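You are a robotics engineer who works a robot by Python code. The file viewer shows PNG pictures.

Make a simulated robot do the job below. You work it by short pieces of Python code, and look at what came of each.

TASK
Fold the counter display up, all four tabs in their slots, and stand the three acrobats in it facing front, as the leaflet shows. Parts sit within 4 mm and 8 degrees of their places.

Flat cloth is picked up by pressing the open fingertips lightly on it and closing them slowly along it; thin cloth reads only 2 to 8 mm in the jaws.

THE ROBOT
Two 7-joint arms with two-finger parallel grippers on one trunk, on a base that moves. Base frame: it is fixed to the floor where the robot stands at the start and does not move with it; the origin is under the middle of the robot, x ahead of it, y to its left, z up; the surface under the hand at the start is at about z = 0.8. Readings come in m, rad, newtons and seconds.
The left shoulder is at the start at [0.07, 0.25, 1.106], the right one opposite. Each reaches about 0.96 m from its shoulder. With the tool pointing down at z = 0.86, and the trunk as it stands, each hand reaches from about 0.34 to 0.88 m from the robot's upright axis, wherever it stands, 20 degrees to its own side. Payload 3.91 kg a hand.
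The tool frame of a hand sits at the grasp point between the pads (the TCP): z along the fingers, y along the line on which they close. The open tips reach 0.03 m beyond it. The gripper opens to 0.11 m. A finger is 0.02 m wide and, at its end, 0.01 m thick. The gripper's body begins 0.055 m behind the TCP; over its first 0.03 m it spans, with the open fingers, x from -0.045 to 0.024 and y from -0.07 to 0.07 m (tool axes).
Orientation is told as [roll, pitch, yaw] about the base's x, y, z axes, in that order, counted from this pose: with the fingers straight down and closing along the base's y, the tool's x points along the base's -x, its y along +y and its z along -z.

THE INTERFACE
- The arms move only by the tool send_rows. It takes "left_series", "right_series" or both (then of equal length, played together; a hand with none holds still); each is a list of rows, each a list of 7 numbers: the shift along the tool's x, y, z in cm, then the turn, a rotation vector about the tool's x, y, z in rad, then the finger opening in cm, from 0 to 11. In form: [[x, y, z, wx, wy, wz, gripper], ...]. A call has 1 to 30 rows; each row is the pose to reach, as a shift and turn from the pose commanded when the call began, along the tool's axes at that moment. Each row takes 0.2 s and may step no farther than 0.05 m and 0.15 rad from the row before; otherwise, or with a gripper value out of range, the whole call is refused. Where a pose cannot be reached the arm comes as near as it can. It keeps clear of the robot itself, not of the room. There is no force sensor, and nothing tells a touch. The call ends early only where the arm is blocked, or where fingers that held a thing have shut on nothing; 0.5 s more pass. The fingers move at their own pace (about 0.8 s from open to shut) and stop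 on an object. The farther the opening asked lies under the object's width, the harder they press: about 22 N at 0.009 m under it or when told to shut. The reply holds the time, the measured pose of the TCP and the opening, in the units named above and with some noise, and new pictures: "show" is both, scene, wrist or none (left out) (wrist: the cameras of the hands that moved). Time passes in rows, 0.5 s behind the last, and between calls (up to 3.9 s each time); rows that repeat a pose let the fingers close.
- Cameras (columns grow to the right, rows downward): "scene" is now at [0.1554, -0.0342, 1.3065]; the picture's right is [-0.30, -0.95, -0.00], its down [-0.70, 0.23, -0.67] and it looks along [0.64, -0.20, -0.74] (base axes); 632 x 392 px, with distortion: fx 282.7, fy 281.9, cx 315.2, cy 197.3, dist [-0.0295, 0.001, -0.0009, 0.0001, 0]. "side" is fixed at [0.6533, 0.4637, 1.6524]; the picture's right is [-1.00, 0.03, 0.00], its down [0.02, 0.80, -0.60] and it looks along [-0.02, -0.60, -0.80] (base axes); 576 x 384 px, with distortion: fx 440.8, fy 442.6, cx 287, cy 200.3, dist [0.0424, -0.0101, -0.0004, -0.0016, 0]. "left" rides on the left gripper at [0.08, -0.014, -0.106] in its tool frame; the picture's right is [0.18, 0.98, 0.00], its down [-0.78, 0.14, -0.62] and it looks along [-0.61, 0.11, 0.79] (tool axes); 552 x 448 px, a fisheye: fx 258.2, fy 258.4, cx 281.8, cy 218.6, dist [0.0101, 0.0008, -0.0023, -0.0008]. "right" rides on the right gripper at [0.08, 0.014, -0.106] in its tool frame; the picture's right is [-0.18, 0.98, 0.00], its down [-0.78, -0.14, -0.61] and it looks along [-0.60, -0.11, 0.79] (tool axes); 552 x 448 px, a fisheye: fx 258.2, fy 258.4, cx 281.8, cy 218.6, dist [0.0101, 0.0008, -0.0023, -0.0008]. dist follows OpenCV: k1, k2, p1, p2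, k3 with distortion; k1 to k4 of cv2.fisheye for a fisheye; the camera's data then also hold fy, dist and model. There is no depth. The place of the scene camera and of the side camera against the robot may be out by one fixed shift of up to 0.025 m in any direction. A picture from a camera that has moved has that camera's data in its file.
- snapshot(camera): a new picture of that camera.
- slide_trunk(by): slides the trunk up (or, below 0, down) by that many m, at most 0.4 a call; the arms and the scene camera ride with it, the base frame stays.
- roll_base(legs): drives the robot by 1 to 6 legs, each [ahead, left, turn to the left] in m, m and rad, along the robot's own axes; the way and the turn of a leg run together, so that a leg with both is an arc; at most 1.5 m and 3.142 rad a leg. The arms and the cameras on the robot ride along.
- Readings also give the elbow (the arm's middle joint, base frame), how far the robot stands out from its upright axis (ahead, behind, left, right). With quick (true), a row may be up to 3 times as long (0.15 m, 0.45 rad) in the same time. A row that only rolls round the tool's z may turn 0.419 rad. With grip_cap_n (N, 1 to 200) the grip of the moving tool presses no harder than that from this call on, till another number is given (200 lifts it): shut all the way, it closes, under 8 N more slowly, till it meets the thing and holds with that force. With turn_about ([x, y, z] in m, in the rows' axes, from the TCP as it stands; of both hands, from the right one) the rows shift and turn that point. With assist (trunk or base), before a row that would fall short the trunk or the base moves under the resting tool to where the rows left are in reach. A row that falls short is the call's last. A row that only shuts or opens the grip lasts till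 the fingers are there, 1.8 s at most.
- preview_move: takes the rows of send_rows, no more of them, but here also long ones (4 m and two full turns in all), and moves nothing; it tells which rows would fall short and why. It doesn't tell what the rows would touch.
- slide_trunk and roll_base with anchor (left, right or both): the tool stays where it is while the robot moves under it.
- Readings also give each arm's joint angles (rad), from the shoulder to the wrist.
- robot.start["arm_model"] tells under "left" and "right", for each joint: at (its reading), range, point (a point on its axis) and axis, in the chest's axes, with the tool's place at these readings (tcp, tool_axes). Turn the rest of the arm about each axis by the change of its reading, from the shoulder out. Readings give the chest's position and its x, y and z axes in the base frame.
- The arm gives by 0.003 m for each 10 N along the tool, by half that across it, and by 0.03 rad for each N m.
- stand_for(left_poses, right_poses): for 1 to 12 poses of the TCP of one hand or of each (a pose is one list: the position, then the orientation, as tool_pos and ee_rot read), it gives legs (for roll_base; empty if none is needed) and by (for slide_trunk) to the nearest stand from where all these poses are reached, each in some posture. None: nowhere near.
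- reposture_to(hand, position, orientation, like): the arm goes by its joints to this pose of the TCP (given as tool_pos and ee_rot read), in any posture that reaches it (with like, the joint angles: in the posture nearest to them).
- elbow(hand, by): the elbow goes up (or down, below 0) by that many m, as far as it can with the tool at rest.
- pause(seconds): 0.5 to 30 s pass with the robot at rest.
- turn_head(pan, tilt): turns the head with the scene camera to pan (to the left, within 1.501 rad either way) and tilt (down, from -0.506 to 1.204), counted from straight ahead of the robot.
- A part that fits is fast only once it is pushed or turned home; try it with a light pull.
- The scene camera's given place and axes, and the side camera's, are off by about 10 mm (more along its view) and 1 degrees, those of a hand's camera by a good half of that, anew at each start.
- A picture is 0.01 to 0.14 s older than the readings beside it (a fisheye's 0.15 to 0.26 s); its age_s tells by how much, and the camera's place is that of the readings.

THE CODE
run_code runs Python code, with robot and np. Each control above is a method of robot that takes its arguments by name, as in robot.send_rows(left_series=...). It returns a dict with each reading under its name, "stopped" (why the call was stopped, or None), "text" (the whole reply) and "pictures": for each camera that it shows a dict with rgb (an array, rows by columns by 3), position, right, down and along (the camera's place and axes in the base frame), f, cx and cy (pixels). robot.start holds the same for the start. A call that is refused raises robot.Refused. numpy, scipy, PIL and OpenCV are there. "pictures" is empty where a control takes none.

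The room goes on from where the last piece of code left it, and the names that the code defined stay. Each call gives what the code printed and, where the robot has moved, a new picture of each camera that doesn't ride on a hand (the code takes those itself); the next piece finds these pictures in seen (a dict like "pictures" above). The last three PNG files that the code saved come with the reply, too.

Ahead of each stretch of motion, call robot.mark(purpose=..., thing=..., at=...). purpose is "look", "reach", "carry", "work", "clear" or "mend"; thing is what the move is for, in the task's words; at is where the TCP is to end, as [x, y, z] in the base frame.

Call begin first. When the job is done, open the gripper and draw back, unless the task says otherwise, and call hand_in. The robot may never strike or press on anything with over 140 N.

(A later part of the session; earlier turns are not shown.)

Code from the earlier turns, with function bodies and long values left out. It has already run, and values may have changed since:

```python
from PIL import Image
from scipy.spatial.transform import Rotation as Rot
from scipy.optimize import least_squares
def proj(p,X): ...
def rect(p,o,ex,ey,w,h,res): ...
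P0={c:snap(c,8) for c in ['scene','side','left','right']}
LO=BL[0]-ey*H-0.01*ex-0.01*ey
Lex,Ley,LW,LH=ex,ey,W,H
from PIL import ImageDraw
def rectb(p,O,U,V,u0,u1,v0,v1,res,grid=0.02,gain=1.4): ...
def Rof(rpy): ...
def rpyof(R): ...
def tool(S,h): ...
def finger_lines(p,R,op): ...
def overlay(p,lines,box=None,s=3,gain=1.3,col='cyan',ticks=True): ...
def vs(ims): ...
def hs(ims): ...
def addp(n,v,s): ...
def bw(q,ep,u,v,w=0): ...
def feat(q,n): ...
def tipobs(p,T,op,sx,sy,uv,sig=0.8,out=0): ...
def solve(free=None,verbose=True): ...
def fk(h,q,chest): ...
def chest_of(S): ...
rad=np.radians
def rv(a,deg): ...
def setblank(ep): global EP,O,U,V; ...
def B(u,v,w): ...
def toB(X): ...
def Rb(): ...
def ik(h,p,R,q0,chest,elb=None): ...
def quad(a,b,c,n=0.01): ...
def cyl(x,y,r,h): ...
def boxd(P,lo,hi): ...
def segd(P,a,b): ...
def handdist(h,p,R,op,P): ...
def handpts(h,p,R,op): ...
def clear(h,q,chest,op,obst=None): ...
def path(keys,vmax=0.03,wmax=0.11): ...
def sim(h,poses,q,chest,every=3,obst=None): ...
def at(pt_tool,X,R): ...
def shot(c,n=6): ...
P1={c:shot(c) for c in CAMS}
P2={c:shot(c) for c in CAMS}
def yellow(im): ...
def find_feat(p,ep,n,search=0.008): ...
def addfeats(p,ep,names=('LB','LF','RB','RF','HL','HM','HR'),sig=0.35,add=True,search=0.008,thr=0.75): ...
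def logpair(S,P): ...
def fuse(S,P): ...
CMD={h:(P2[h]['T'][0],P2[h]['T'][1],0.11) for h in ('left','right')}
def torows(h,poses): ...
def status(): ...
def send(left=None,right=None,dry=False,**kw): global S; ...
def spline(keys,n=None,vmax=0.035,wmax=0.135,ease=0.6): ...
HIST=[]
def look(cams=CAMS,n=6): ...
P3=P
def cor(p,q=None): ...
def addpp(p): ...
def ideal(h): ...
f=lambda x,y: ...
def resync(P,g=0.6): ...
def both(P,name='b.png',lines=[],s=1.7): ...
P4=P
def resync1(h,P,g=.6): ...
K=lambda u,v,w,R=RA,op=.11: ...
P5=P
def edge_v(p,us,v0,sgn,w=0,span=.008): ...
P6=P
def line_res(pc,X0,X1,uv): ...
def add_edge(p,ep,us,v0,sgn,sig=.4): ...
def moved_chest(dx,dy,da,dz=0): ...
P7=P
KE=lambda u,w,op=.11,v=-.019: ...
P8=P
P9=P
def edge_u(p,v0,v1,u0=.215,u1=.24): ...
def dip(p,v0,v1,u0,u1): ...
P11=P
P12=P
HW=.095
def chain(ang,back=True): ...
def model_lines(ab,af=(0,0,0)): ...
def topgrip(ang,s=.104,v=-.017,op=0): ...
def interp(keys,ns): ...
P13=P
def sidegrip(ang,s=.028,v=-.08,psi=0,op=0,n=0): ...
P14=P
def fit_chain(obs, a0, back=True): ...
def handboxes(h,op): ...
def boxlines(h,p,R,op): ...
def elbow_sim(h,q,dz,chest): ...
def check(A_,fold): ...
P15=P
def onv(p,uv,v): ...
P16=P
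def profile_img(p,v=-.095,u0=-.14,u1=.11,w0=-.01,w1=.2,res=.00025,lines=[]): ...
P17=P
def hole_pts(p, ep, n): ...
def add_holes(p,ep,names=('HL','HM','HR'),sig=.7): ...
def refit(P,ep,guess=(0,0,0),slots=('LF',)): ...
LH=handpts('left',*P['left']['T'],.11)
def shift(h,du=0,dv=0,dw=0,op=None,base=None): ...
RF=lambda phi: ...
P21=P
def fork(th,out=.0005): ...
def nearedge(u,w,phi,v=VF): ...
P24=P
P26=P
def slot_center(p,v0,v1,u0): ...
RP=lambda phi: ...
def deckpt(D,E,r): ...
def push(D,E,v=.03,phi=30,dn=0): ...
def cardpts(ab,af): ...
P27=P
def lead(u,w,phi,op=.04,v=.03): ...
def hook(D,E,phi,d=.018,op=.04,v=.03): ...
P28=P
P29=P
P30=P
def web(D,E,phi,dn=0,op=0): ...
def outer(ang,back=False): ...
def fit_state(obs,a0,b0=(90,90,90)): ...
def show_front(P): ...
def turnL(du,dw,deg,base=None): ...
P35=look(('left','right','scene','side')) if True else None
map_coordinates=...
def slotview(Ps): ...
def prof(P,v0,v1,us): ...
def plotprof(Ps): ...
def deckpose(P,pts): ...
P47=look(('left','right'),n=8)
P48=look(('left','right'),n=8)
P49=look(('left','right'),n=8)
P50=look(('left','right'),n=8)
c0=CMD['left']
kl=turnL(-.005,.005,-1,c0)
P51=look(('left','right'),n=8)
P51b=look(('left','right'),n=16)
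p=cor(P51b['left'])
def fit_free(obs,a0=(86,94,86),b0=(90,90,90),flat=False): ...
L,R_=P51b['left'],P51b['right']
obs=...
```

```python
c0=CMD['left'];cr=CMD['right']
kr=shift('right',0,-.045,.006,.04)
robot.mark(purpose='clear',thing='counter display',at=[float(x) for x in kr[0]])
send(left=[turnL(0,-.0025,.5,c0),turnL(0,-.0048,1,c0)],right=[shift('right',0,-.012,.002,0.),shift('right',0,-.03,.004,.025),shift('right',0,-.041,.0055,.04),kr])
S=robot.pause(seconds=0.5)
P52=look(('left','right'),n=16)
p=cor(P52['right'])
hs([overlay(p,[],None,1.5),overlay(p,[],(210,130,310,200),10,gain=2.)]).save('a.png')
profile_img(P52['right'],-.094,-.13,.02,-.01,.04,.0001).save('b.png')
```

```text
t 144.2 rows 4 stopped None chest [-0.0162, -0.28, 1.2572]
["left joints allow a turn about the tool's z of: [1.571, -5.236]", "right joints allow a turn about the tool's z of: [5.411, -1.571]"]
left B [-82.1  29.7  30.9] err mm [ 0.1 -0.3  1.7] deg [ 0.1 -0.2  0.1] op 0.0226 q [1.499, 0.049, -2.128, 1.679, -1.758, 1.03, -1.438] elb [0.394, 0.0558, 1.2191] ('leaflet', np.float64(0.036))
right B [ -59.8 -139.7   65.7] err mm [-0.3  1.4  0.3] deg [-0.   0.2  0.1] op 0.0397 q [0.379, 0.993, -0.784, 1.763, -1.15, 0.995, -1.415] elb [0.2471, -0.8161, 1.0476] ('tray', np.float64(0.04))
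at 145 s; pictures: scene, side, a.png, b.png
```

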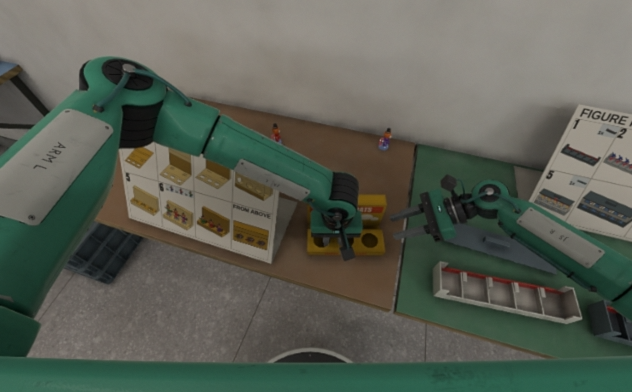

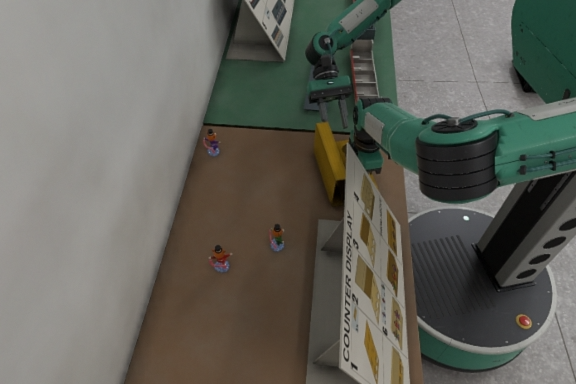

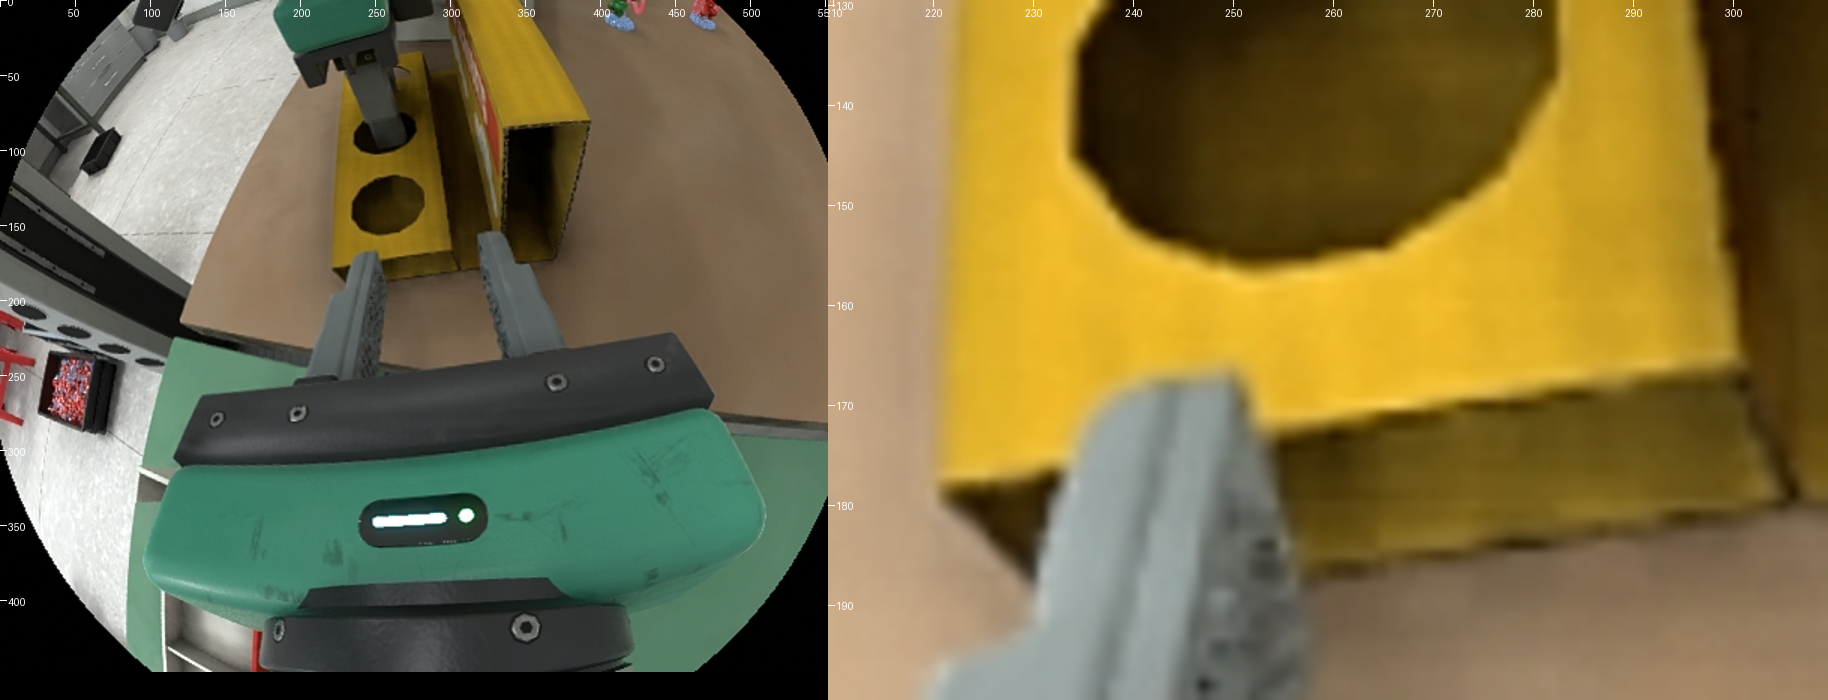

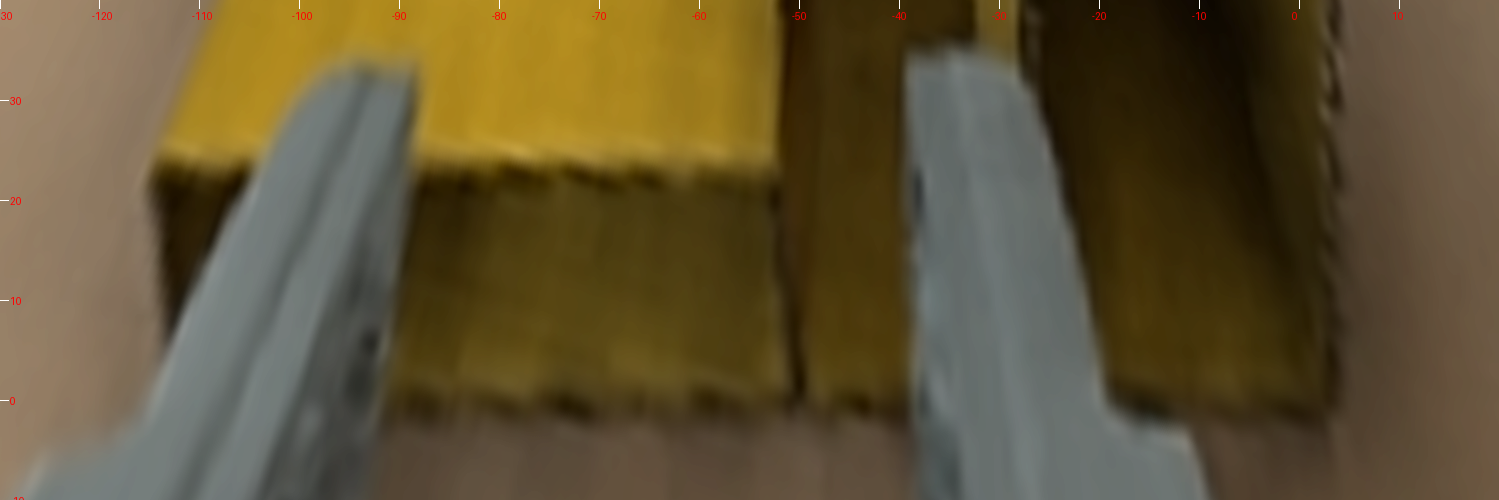

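```python
p=cor(P52['right']);g=p['rgb'].astype(float)
def edge_dark(u0,u1,ws,v):
    out=[]
    for w in ws:
        us=np.arange(u0,u1,.00005);uv=proj(p,np.array([B(u,v,w) for u in us]));y=map_coordinates(g.sum(2),[uv[:,1],uv[:,0]],order=3);out.append(us[np.argmin(y)])
    return np.array(out)
def edge_step(u0,u1,ws,v):
    out=[]
    for w in ws:
        us=np.arange(u0,u1,.00005);uv=proj(p,np.array([B(u,v,w) for u in us]));y=map_coordinates(g.sum(2),[uv[:,1],uv[:,0]],order=3);out.append(us[np.argmax(np.abs(np.gradient(y)))])
    return np.array(out)
for v in (-.0955,-.094,-.0925):
    ws=np.arange(.003,.020,.0005);a=edge_dark(-.0545,-.0485,ws,v);k=np.polyfit(ws,a,1)
    ws2=np.arange(.008,.021,.0005);b=edge_step(-.118,-.1125,ws2,v);k2=np.polyfit(ws2,b,1)
    ws3=np.arange(.005,.095,.001);c=edge_step(.0005,.007,ws3,v);k3=np.polyfit(ws3,c,1)
    print(v,'flap',np.degrees(np.arctan(k[0])).round(1),np.std(a-np.polyval(k,ws))*1000,'front',np.degrees(np.arctan(k2[0])).round(1),'back',np.degrees(np.arctan(k3[0])).round(1))
print(toB(p['position']))
# stored views of the acrobats
ACR={'green':np.array([.650,-.069,.8]),'red':np.array([.773,-.019,.8]),'purple':np.array([.818,-.367,.8])}
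def acview(p,X,size=.1,res=.0003,gain=1.3,zc=.04):
    p=cor(p);C=X+[0,0,zc];d=C-p['position'];dist=np.linalg.norm(d);d/=dist
    r=np.cross(d,[0,0,1]);r/=np.linalg.norm(r);dn=np.cross(d,r)
    im=rect(p,C-r*size/2-dn*size/2,r,dn,size,size,res);im=Image.fromarray(np.clip(im*gain,0,255).astype(np.uint8))
    az=np.degrees(np.arctan2(-d[1],-d[0]));el=np.degrees(np.arcsin(-d[2]))
    ImageDraw.Draw(im).text((2,2),'az %.0f el %.0f d %.2f'%(az,el,dist),fill='white');return im
names={id(v):k for k,v in globals().items() if k.startswith('P') and k[1:].rstrip('b').isdigit()}
for n,X in ACR.items():
    l=[]
    for i,(s,P) in enumerate(HIST):
        for c in ('left','right'):
            if c in P:
                q=cor(P[c]);uv=proj(q,X+[0,0,.05]);d=X+[0,0,.05]-q['position']
                if d@q['along']>0 and 0<uv[0]<552 and 0<uv[1]<448 and np.hypot(uv[0]-282,uv[1]-219)<270 and not(uv[1]>245 and 90<uv[0]<510): l.append((i,names.get(id(P)),c[0],round(np.linalg.norm(d),2)))
    print(n,l)
```

```text
-0.0955 flap -7.6 0.2534017428236835 front -1.4 back -0.1
-0.094 flap -8.5 0.22027382737345827 front -5.5 back -0.2
-0.0925 flap -6.3 0.6915184531789964 front -9.0 back -0.3
[-0.0492 -0.1922  0.1888]
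green [(12, 'P13', 'r', np.float64(0.45)), (13, 'P14', 'r', np.float64(0.44)), (14, None, 'r', np.float64(0.44)), (15, 'P15', 'r', np.float64(0.44)), (16, None, 'r', np.float64(0.42)), (17, None, 'r', np.float64(0.42)), (18, 'P16', 'r', np.float64(0.42)), (23, 'P21', 'l', np.float64(0.48)), (30, 'P28', 'l', np.float64(0.52)), (54, 'P50', 'r', np.float64(0.39))]
red [(12, 'P13', 'r', np.float64(0.54)), (13, 'P14', 'r', np.float64(0.52)), (14, None, 'r', np.float64(0.51)), (15, 'P15', 'r', np.float64(0.51)), (16, None, 'r', np.float64(0.49)), (17, None, 'r', np.float64(0.49)), (18, 'P16', 'r', np.float64(0.49)), (23, 'P21', 'l', np.float64(0.61)), (30, 'P28', 'l', np.float64(0.65))]
purple [(1, 'P4', 'r', np.float64(0.29)), (2, 'P5', 'r', np.float64(0.31)), (3, 'P6', 'r', np.float64(0.29)), (4, None, 'r', np.float64(0.29)), (12, 'P13', 'r', np.float64(0.44)), (30, 'P28', 'l', np.float64(0.63)), (31, 'P29', 'l', np.float64(0.53))]
at 145 s; pictures: none, as the robot has not moved
```

```python
rows_=[]
im=Image.new('RGB',(1400,6*170),'white');d=ImageDraw.Draw(im)
for i,(nm,P,dw,du) in enumerate((('47',P47,0,-.004),('48',P48,0,0),('49',P49,0,0),('50',P50,0,0),('51',P51b,.0034,0),('52',P52,0,0))):
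    p=cor(P['right']);g=p['rgb'].astype(float);cam=toB(p['position'])
    us=np.arange(-.058,-.044,.00005)+du
    def pr(w,v0,v1):
        X=np.array([[B(u,v,w) for u in us] for v in np.linspace(v0,v1,60)]);uv=proj(p,X.reshape(-1,3))
        return np.stack([map_coordinates(g[...,c],[uv[:,1],uv[:,0]],order=1).reshape(60,-1).mean(0) for c in range(3)],1)
    res=[]
    for v0,v1 in (((-.085,-.04),) if nm=='52' else ())+((-.03,.0),(.0,.035),(.04,.085)):
        a=pr(.0235+dw,v0,v1);b=pr(.0005+dw,v0,v1)
        ya=a[:,1];uF=us[np.argmin(np.gradient(np.convolve(ya,np.ones(15)/15,'same'))[15:-15])+15]
        ratio=b[:,1]/b[:,0];j=np.argmin(ratio);hi=ratio[-30:].mean();k=j+np.argmax(ratio[j:]>(ratio[j]+hi)/2);uT=us[k]
        res.append((round(uF*1000,2),round(uT*1000,2),round(np.degrees(np.arctan((uT-uF)/.023)),1)))
        d.line([(n*5,170*i+165-y) for n,y in enumerate(ya)],fill='green');d.line([(n*5,170*i+260-y*300) for n,y in enumerate(ratio)],fill='red');d.line([(n*5,170*i+165-y*2) for n,y in enumerate(np.minimum(b[:,1],80))],fill='blue')
    for n in range(14): d.line([n*100,170*i,n*100,170*i+165],fill='#dddddd');d.text((n*100,170*i),'%.0f'%(us[n*20]*1000),fill='black')
    print(nm,np.round(cam*1000),[tuple(map(float,r)) for r in res])
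im.save('a.png')
hs([overlay(cor(P48['right']),[],(358,158,388,188),20,gain=1.5),overlay(cor(P48['right']),[],(430,150,460,180),20,gain=1.5),overlay(cor(P52['right']),[],(288,156,318,186),20,gain=2.5)]).save('b.png')
```

```text
47 [ -21. -156.  178.] [(-56.7, -53.8, 7.2), (-56.9, -54.1, 6.9), (-56.8, -54.0, 6.9)]
48 [ -48. -134.  171.] [(-50.65, -46.05, 11.3), (-50.6, -46.45, 10.2), (-50.7, -46.0, 11.5)]
49 [ -45. -134.  169.] [(-51.25, -44.1, 17.3), (-51.25, -47.4, 9.5), (-51.05, -47.5, 8.8)]
50 [ -43. -135.  168.] [(-50.65, -44.0, 16.1), (-50.55, -48.35, 5.5), (-50.45, -46.6, 9.5)]
51 [ -49. -147.  183.] [(-51.65, -46.6, 12.4), (-51.6, -49.4, 5.5), (-51.75, -47.9, 9.5)]
52 [ -49. -192.  189.] [(-52.3, -48.95, 8.3), (-52.25, -49.6, 6.6), (-52.25, -47.8, 11.0), (-52.2, -48.15, 10.0)]
at 145 s; pictures: a.png, b.png
```

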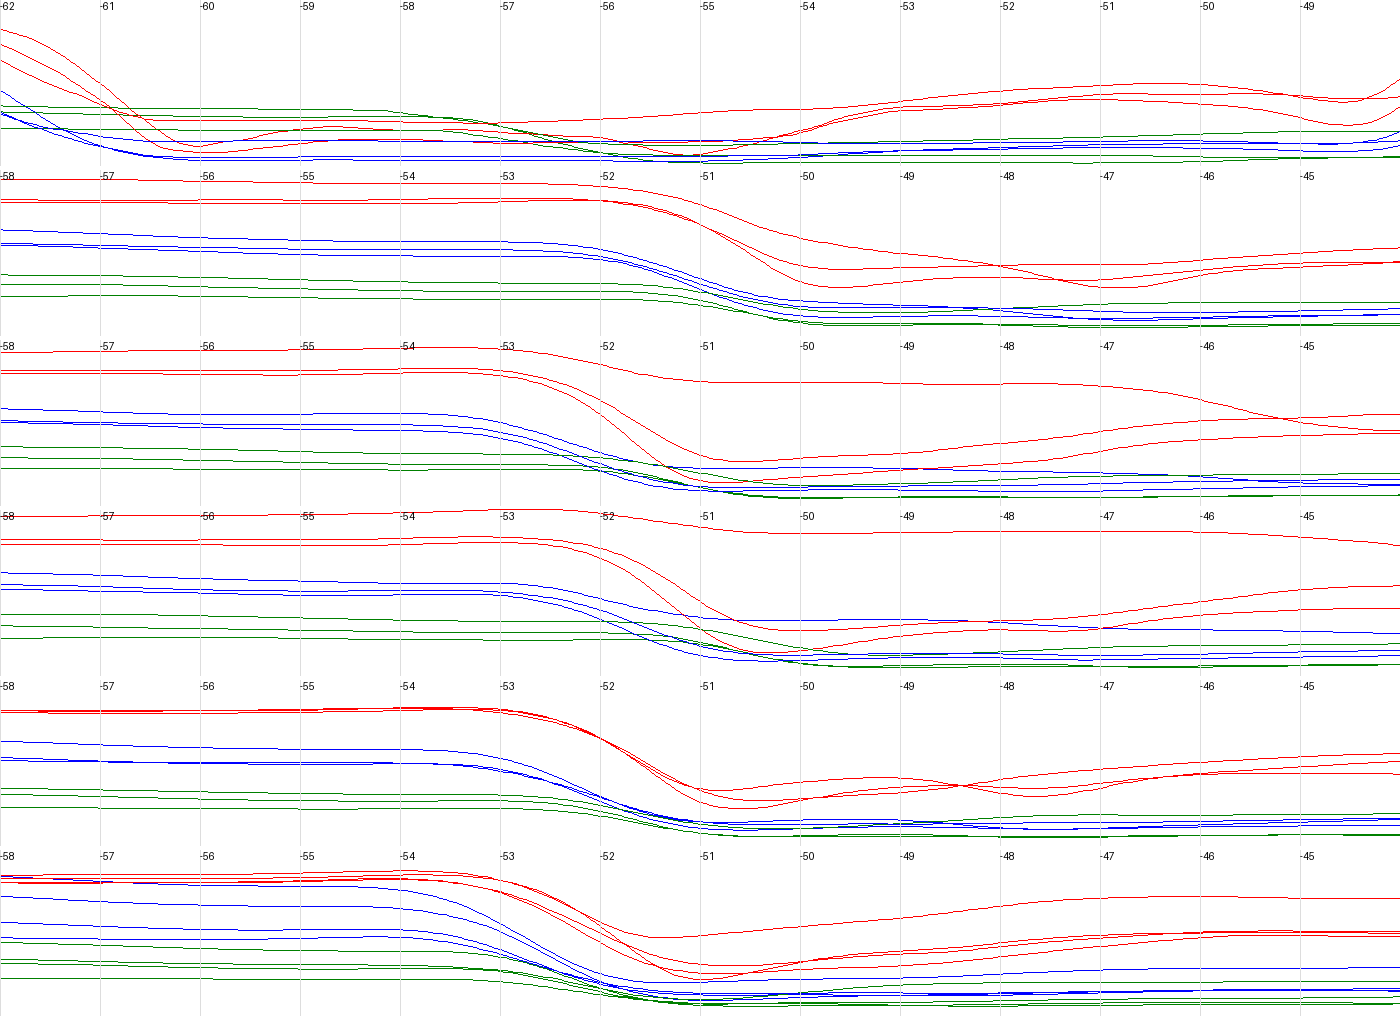

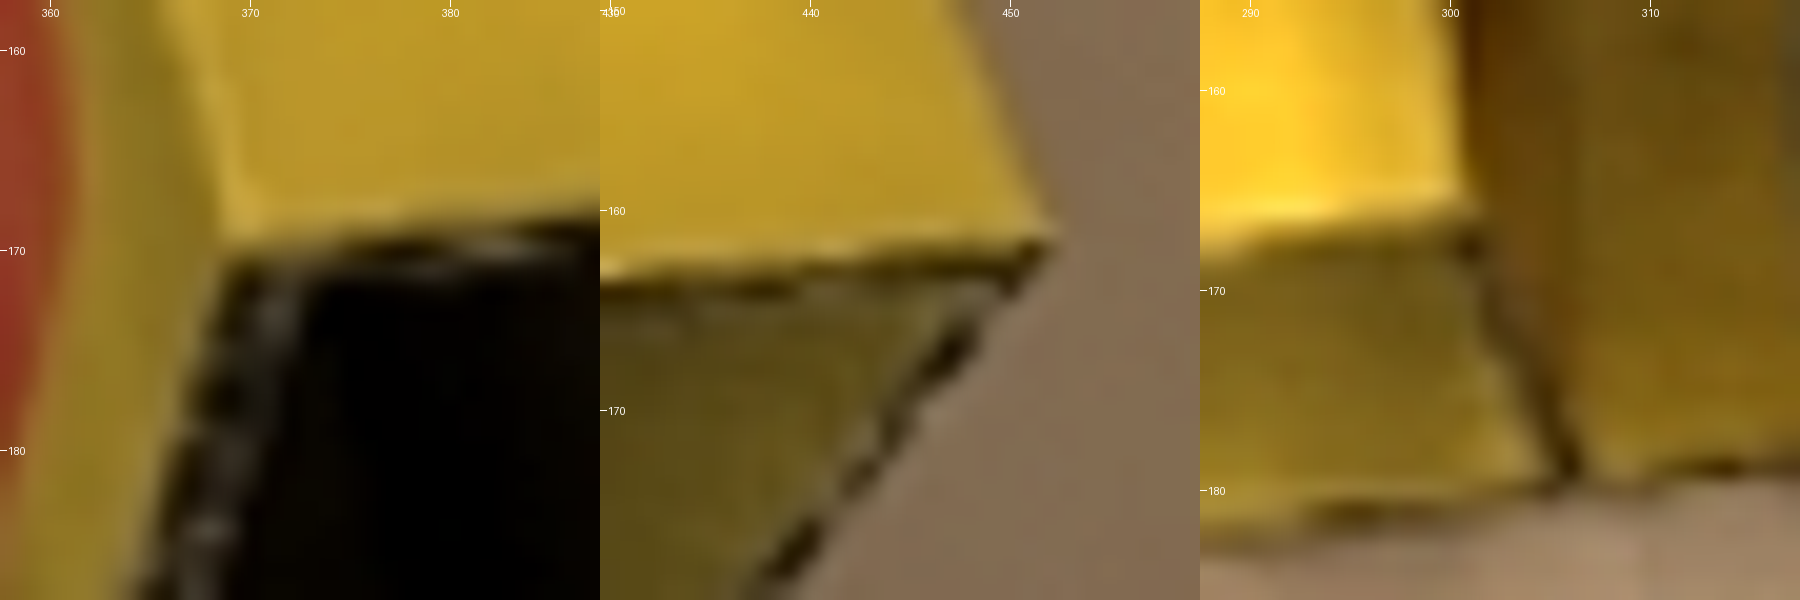

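```python
P53=look(('scene','side'),n=16)
def grid(ims,n): return vs([hs(ims[i:i+n]) for i in range(0,len(ims),n)])
grid([acview(P[c],ACR['purple'],res=.00027) for P,c in ((P4,'right'),(P5,'right'),(P6,'right'),(P7,'right'),(P8,'right'),(P9,'right'),(P11,'right'),(P12,'right'),(P13,'right'),(P53,'side'))],5).save('a.png')
grid([acview(P[c],ACR['green'],res=.00027) for P,c in ((P3,'left'),(P13,'right'),(P16,'right'),(P17,'right'),(P35,'right'),(P48,'right'),(P50,'right'),(P51b,'right'),(P2,'left'),(P53,'side'))],5).save('b.png')
grid([acview(P[c],ACR['red'],res=.00027) for P,c in ((P13,'right'),(P14,'right'),(P15,'right'),(P16,'right'),(P35,'right'),(P48,'right'),(P50,'right'),(P2,'scene'),(P0,'scene'),(P53,'side'))],5).save('c.png')
```

```text
at 145 s; pictures: a.png, b.png, c.png
```

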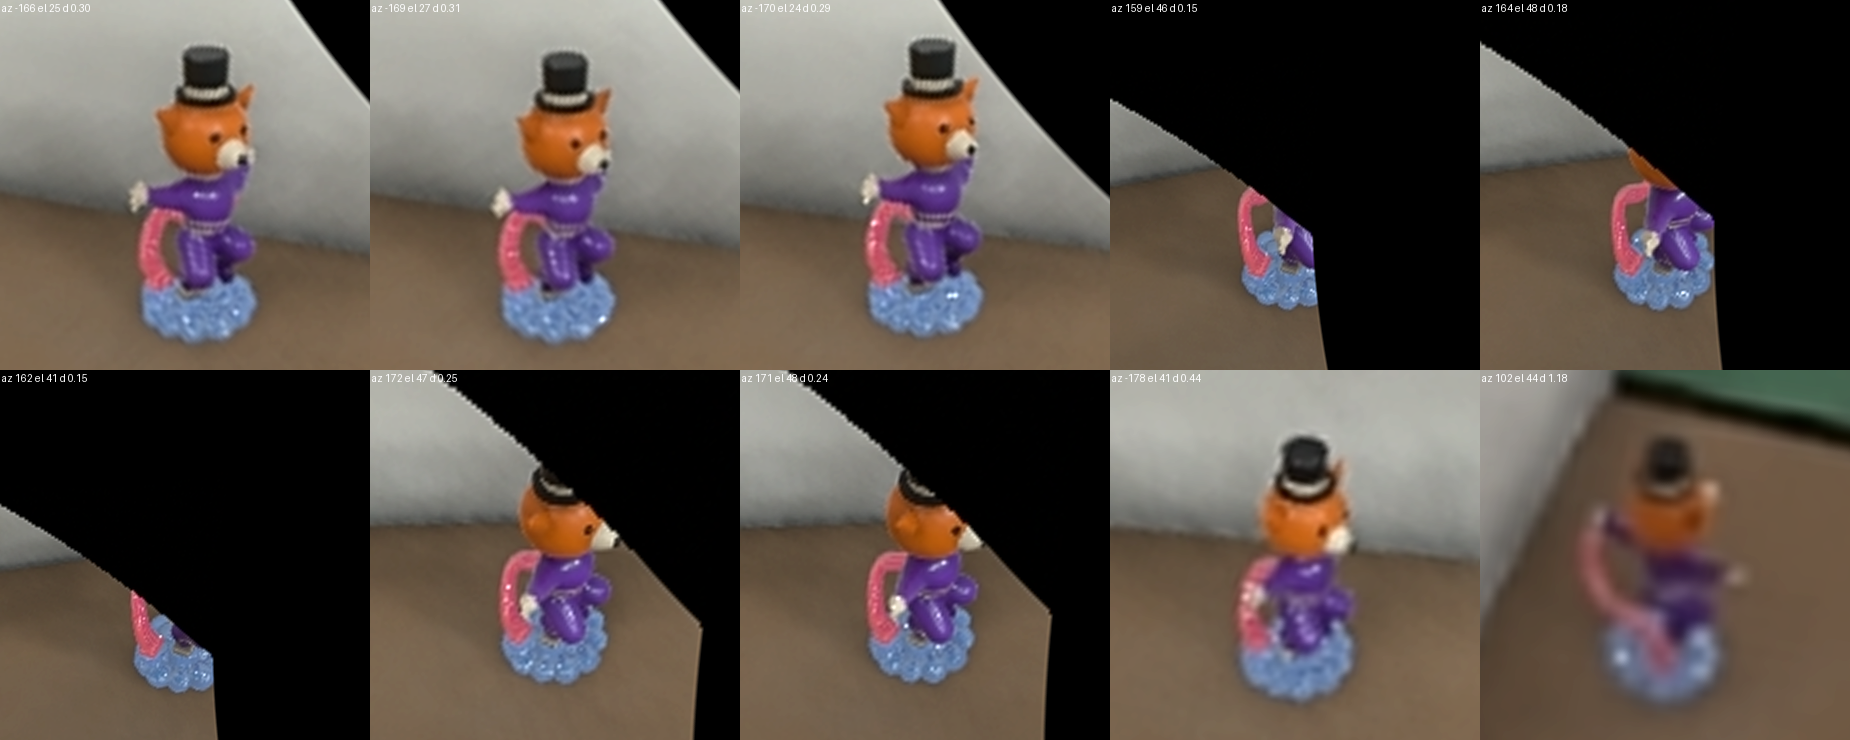

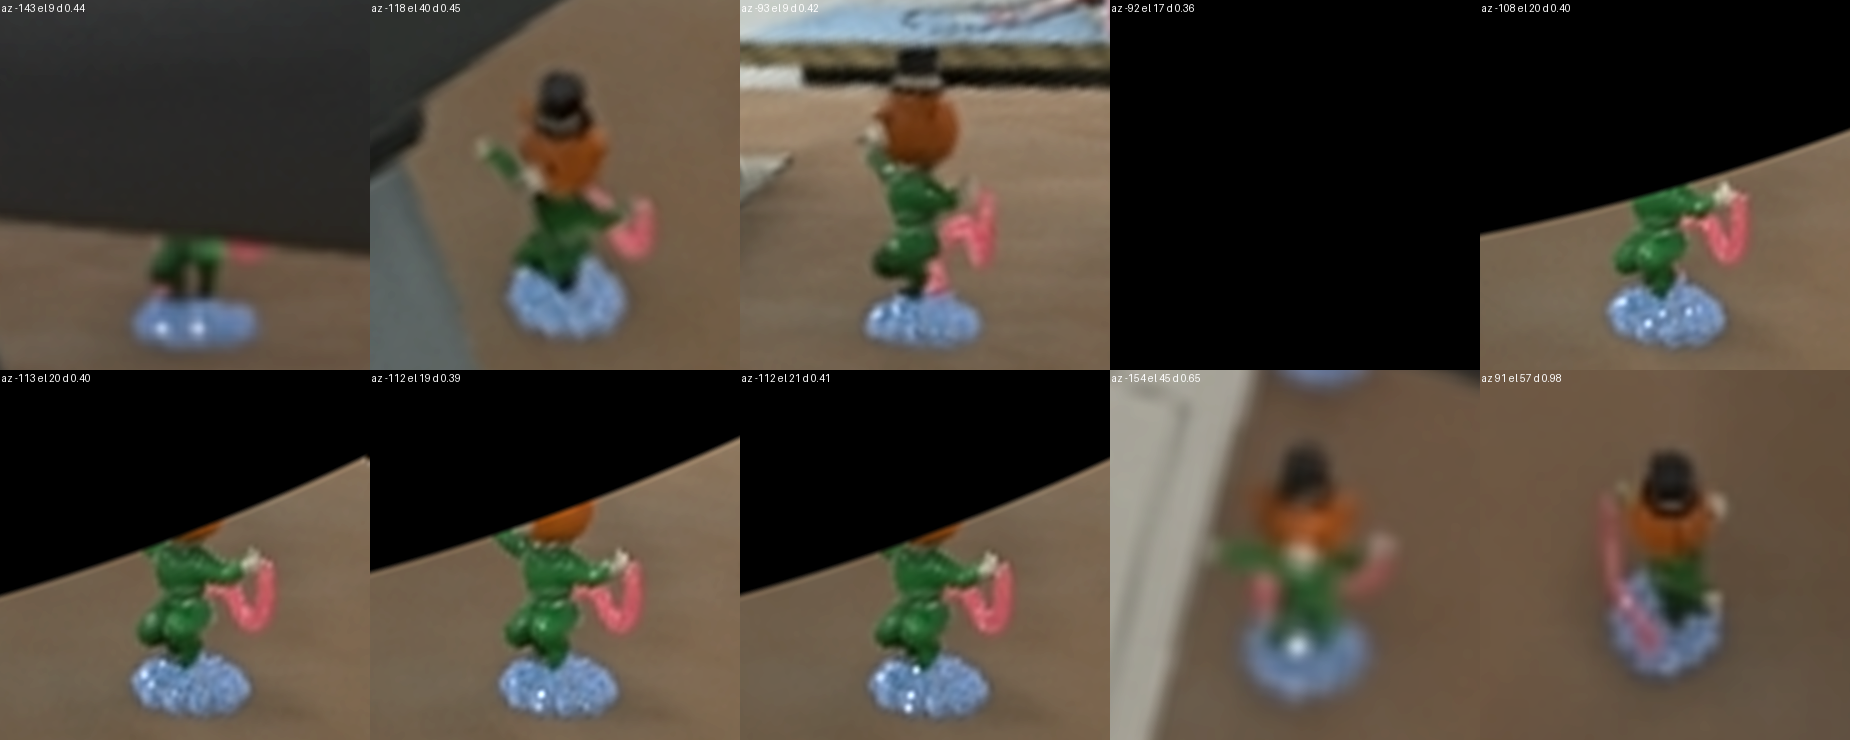

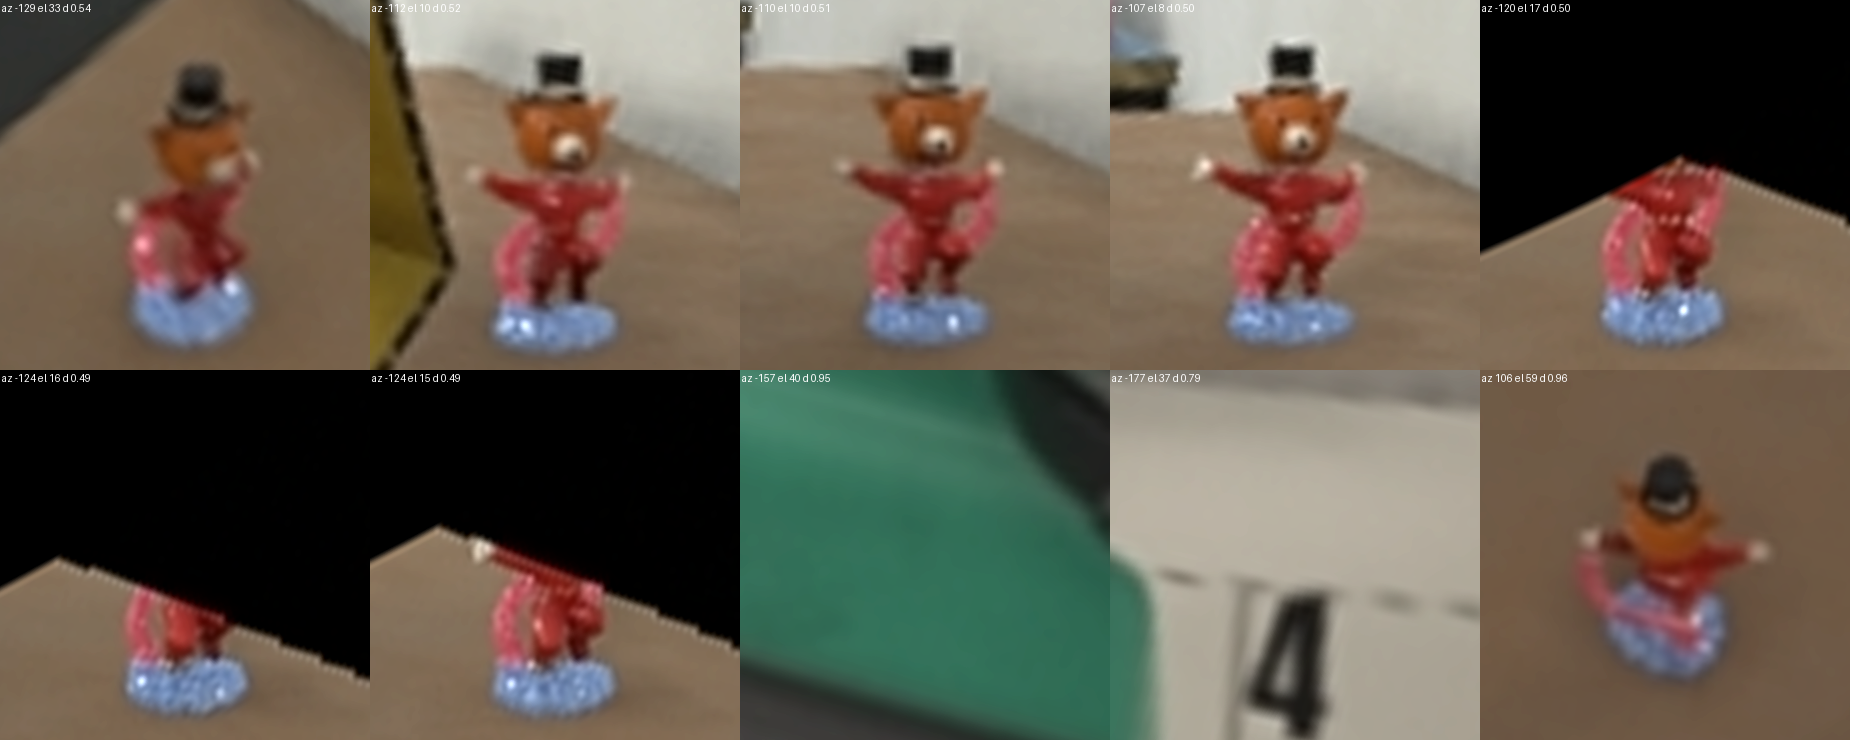

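```python
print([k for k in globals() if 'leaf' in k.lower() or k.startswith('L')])
hs([overlay(cor(P2['left']),[],None,2.,gain=1.1),overlay(cor(P0['scene']),[],(130,20,400,260),3.5,gain=1.3)]).save('a.png')
hs([overlay(cor(P1['left']),[],None,1.5,gain=1.1),overlay(cor(P1['scene']),[],None,1.5,gain=1.3)]).save('b.png')
```

```text
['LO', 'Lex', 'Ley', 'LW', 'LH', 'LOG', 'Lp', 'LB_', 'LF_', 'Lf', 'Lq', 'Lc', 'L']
at 145 s; pictures: b.png
```

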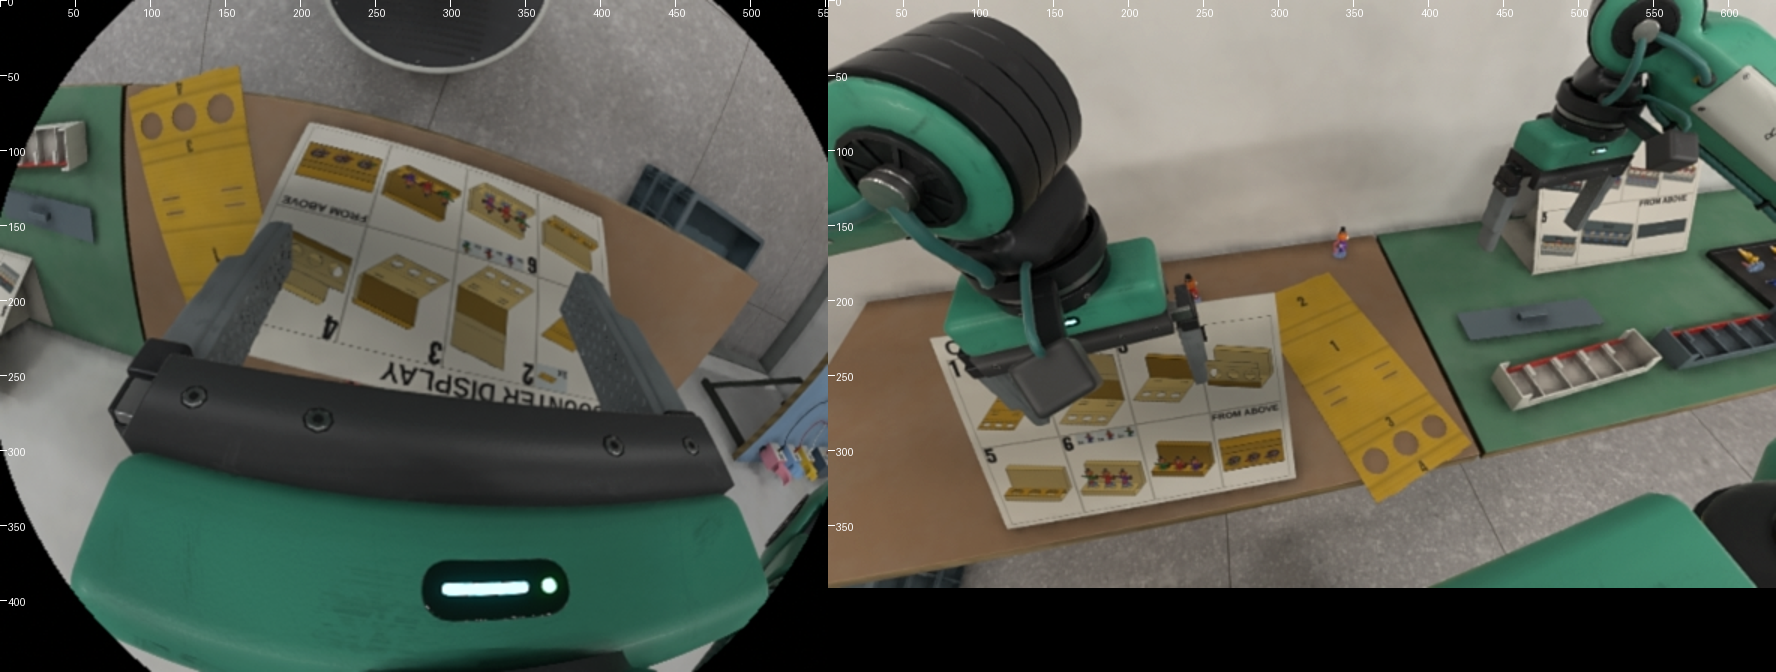

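```python
print(LO,Lex,Ley,LW,LH)
def leaf(p,x0,x1,y0,y1,res=.00025,gain=1.4):
    return Image.fromarray(np.clip(rect(cor(p),LO+Lex*x0+Ley*y0,Lex,Ley,x1-x0,y1-y0,res)*gain,0,255).astype(np.uint8))
C=LO+Lex*LW*.86+Ley*LH*.8;n=np.cross(Lex,Ley);l=[]
for nm in [k for k in globals() if k.startswith('P') and k[1:].isdigit()]:
    P=globals()[nm]
    if isinstance(P,dict):
        for c in P:
            if c in('left','right'):
                q=cor(P[c]);d=C-q['position'];uv=proj(q,C)
                if 0<uv[0]<552 and 0<uv[1]<448: l.append((round(abs(d@n)/np.linalg.norm(d)**3,1),nm,c,np.round(uv)))
l.sort(key=lambda x:-x[0]);print(l[:14])
grid([leaf(P['left'],LW*.5,LW,LH*.55,LH) for P in (P2,P21,P24,P28)],2).save('a.png')
```

```text
[0.5503 0.2647 1.1316] [-0.0607 -0.9825 -0.1762] [-0.5193  0.0363 -0.8538] 0.3800295393278784 [[ 0.4215 -0.2357  0.829 ]
 [ 0.4315 -0.2337  0.8118]
 [ 0.4046 -0.2391  0.8187]
 ...
 [ 0.379  -0.3045  1.0174]
 [ 0.2941 -0.324   0.9451]
 [ 0.3672 -0.3408  1.0241]]
Traceback (most recent call last):
  File "code105", line 11, in <module>
    if 0<uv[0]<552 and 0<uv[1]<448: l.append((round(abs(d@n)/np.linalg.norm(d)**3,1),nm,c,np.round(uv)))
       ^^^^^^^^^^^
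ValueError: The truth value of an array with more than one element is ambiguous. Use a.any() or a.all()
at 145 s; pictures: none, as the robot has not moved
```

```python
LHh=.30
C=LO+Lex*LW*.86+Ley*LHh*.8;n=np.cross(Lex,Ley);l=[]
for nm in [k for k in list(globals()) if k.startswith('P') and k[1:].isdigit()]:
    P=globals()[nm]
    if isinstance(P,dict):
        for c in P:
            if c in('left','right'):
                q=cor(P[c]);d=C-q['position'];uv=proj(q,C)
                if 0<uv[0]<552 and 0<uv[1]<448: l.append((float(round(abs(d@n)/np.linalg.norm(d)**3,1)),nm,c,np.round(uv)))
l.sort(key=lambda x:-x[0]);print(l[:20])
# leaflet plane from its right edge
a_=np.array([.361,-.115,.804]);b_=np.array([.51,-.135,1.062]);ey=(a_-b_)/np.linalg.norm(a_-b_);ex=np.cross([0,0,1.],ey);ex/=np.linalg.norm(ex);ex*=-np.sign(ex[1])
def leaf(p,res=.00025,gain=1.4): return Image.fromarray(np.clip(rect(cor(p),a_-ex*.22-ey*.14,ex,ey,.23,.14,res)*gain,0,255).astype(np.uint8))
grid([leaf(P['left']) for P in (P1,P21,P26,P28)],2).save('a.png')
```

```text
[(8.0, 'P0', 'left', array([212., 150.])), (6.0, 'P27', 'left', array([493., 239.])), (5.5, 'P29', 'left', array([501., 257.])), (5.4, 'P30', 'left', array([500., 267.])), (5.4, 'P31', 'left', array([532., 276.])), (5.1, 'P40', 'left', array([538., 292.])), (5.0, 'P32', 'left', array([545., 275.])), (5.0, 'P33', 'left', array([544., 280.])), (5.0, 'P36', 'left', array([542., 287.])), (5.0, 'P37', 'left', array([541., 285.])), (5.0, 'P38', 'left', array([541., 285.])), (5.0, 'P39', 'left', array([540., 289.])), (4.9, 'P34', 'left', array([544., 282.])), (4.9, 'P35', 'left', array([544., 282.])), (4.9, 'P41', 'left', array([544., 285.])), (4.9, 'P43', 'left', array([544., 288.])), (4.8, 'P44', 'left', array([546., 289.])), (4.8, 'P46',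 'left', array([546., 283.])), (4.7, 'P42', 'left', array([548., 284.])), (4.7, 'P45', 'left', array([550., 285.]))]
at 145 s; pictures: a.png
```

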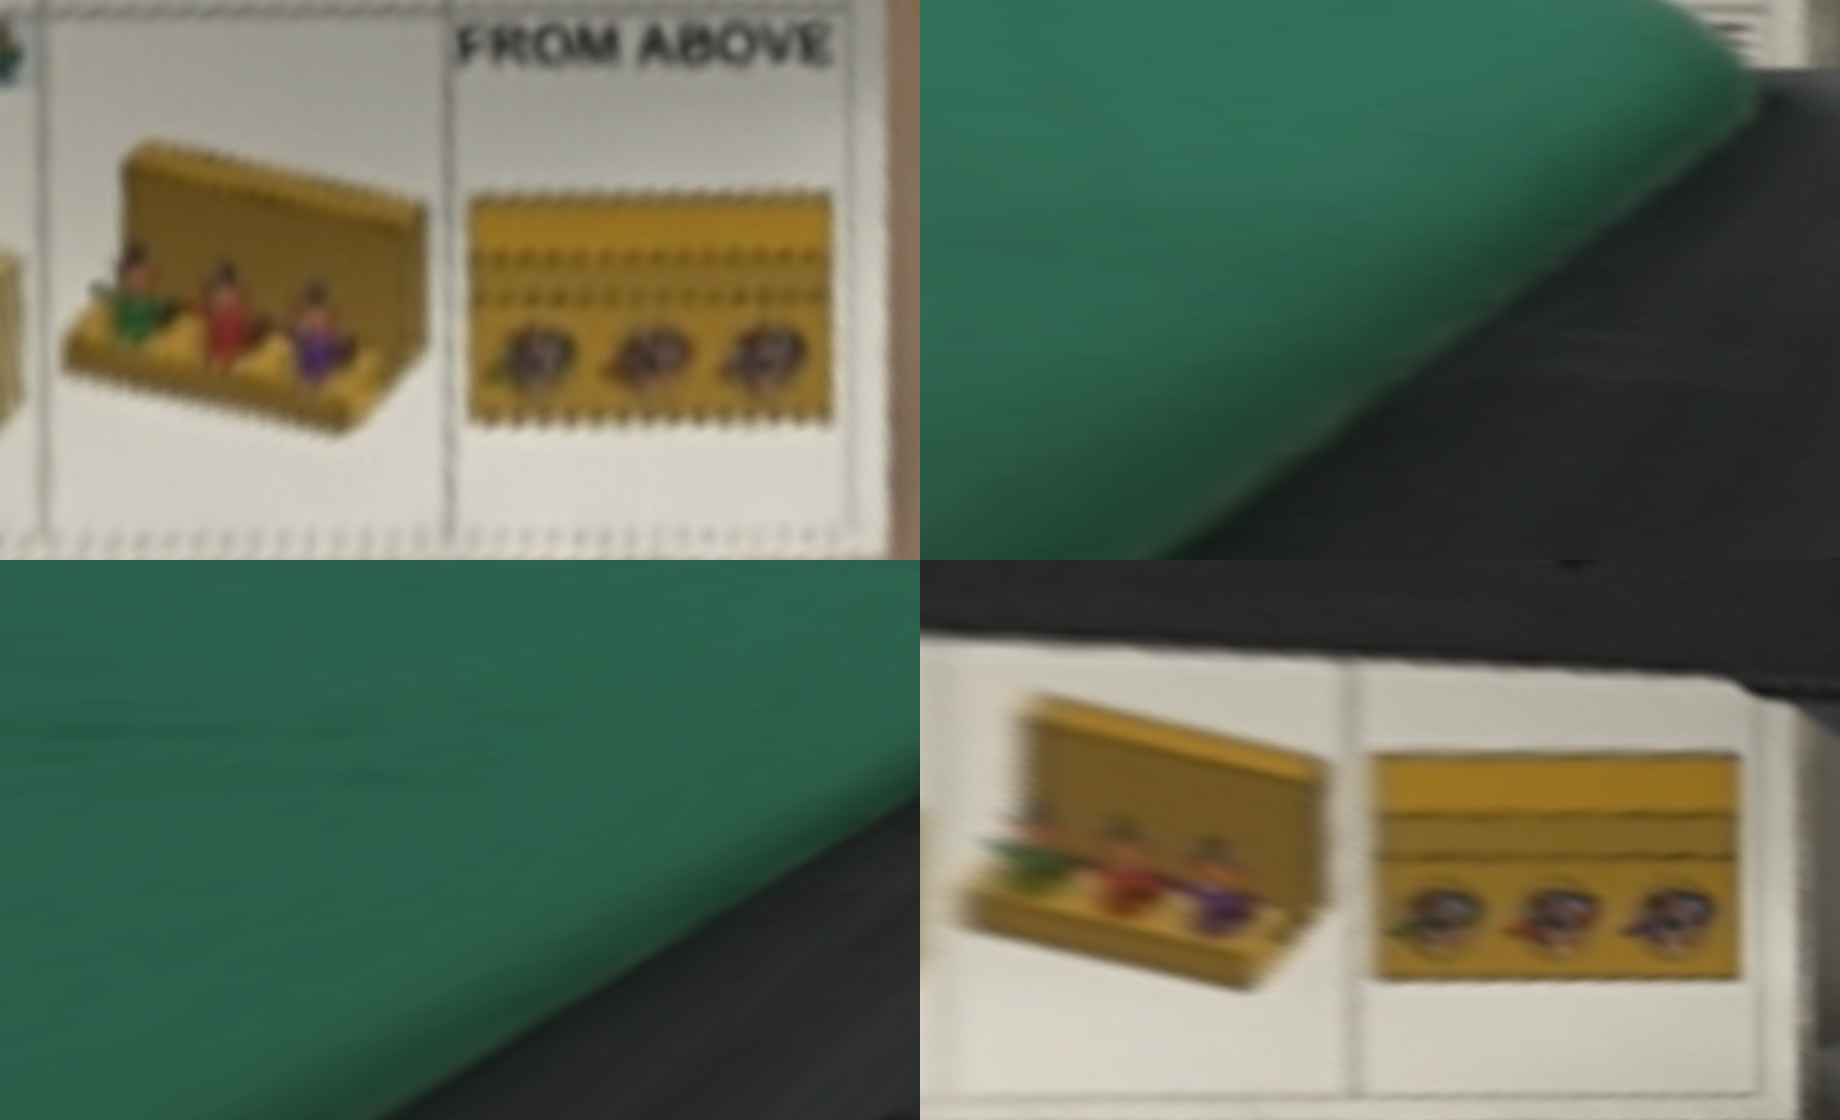

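```python
import cv2
def leaf2(p,res=.00008): return rect(cor(p),a_-ex*.112-ey*.098,ex,ey,.104,.07,res).astype(np.float32)
ims=[leaf2(P['left']) for P in (P28,P27,P29,P30,P0,P1)]
ref=ims[0];al=[]
for im in ims:
    Wm=np.eye(2,3,dtype=np.float32)
    try:
        f=lambda a:cv2.GaussianBlur(a[...,2],(0,0),8)
        _,Wm=cv2.findTransformECC(f(ref),f(im),Wm,cv2.MOTION_AFFINE,(3,100,1e-6))
    except Exception as e: print('x')
    al.append(cv2.warpAffine(im,Wm,ref.shape[1::-1],flags=cv2.INTER_LINEAR|cv2.WARP_INVERSE_MAP))
U8=lambda a,g=1.8:Image.fromarray(np.clip(a*g,0,255).astype(np.uint8))
vs([U8(a[420:780]) for a in (al[0],al[1],al[2],np.mean(al[:4],0))]).save('a.png')
def acv(P,c,n,**k):
    im=acview(P[c],ACR[n],size=.1,res=.0001666667,**k);d=ImageDraw.Draw(im)
    for x in range(0,600,50): d.line([x,594,x,600],fill='white');d.line([0,x,6,x],fill='white');d.text((8,x-4),str(x),fill='white');d.text((x-8,582),str(x),fill='white')
    return im
grid([acv(P4,'right','purple'),acv(P11,'right','purple'),acv(P13,'right','purple'),acv(P16,'right','red'),acv(P16,'right','green'),acv(P13,'right','green')],3).save('b.png')
```

```text
at 145 s; pictures: a.png, b.png
```

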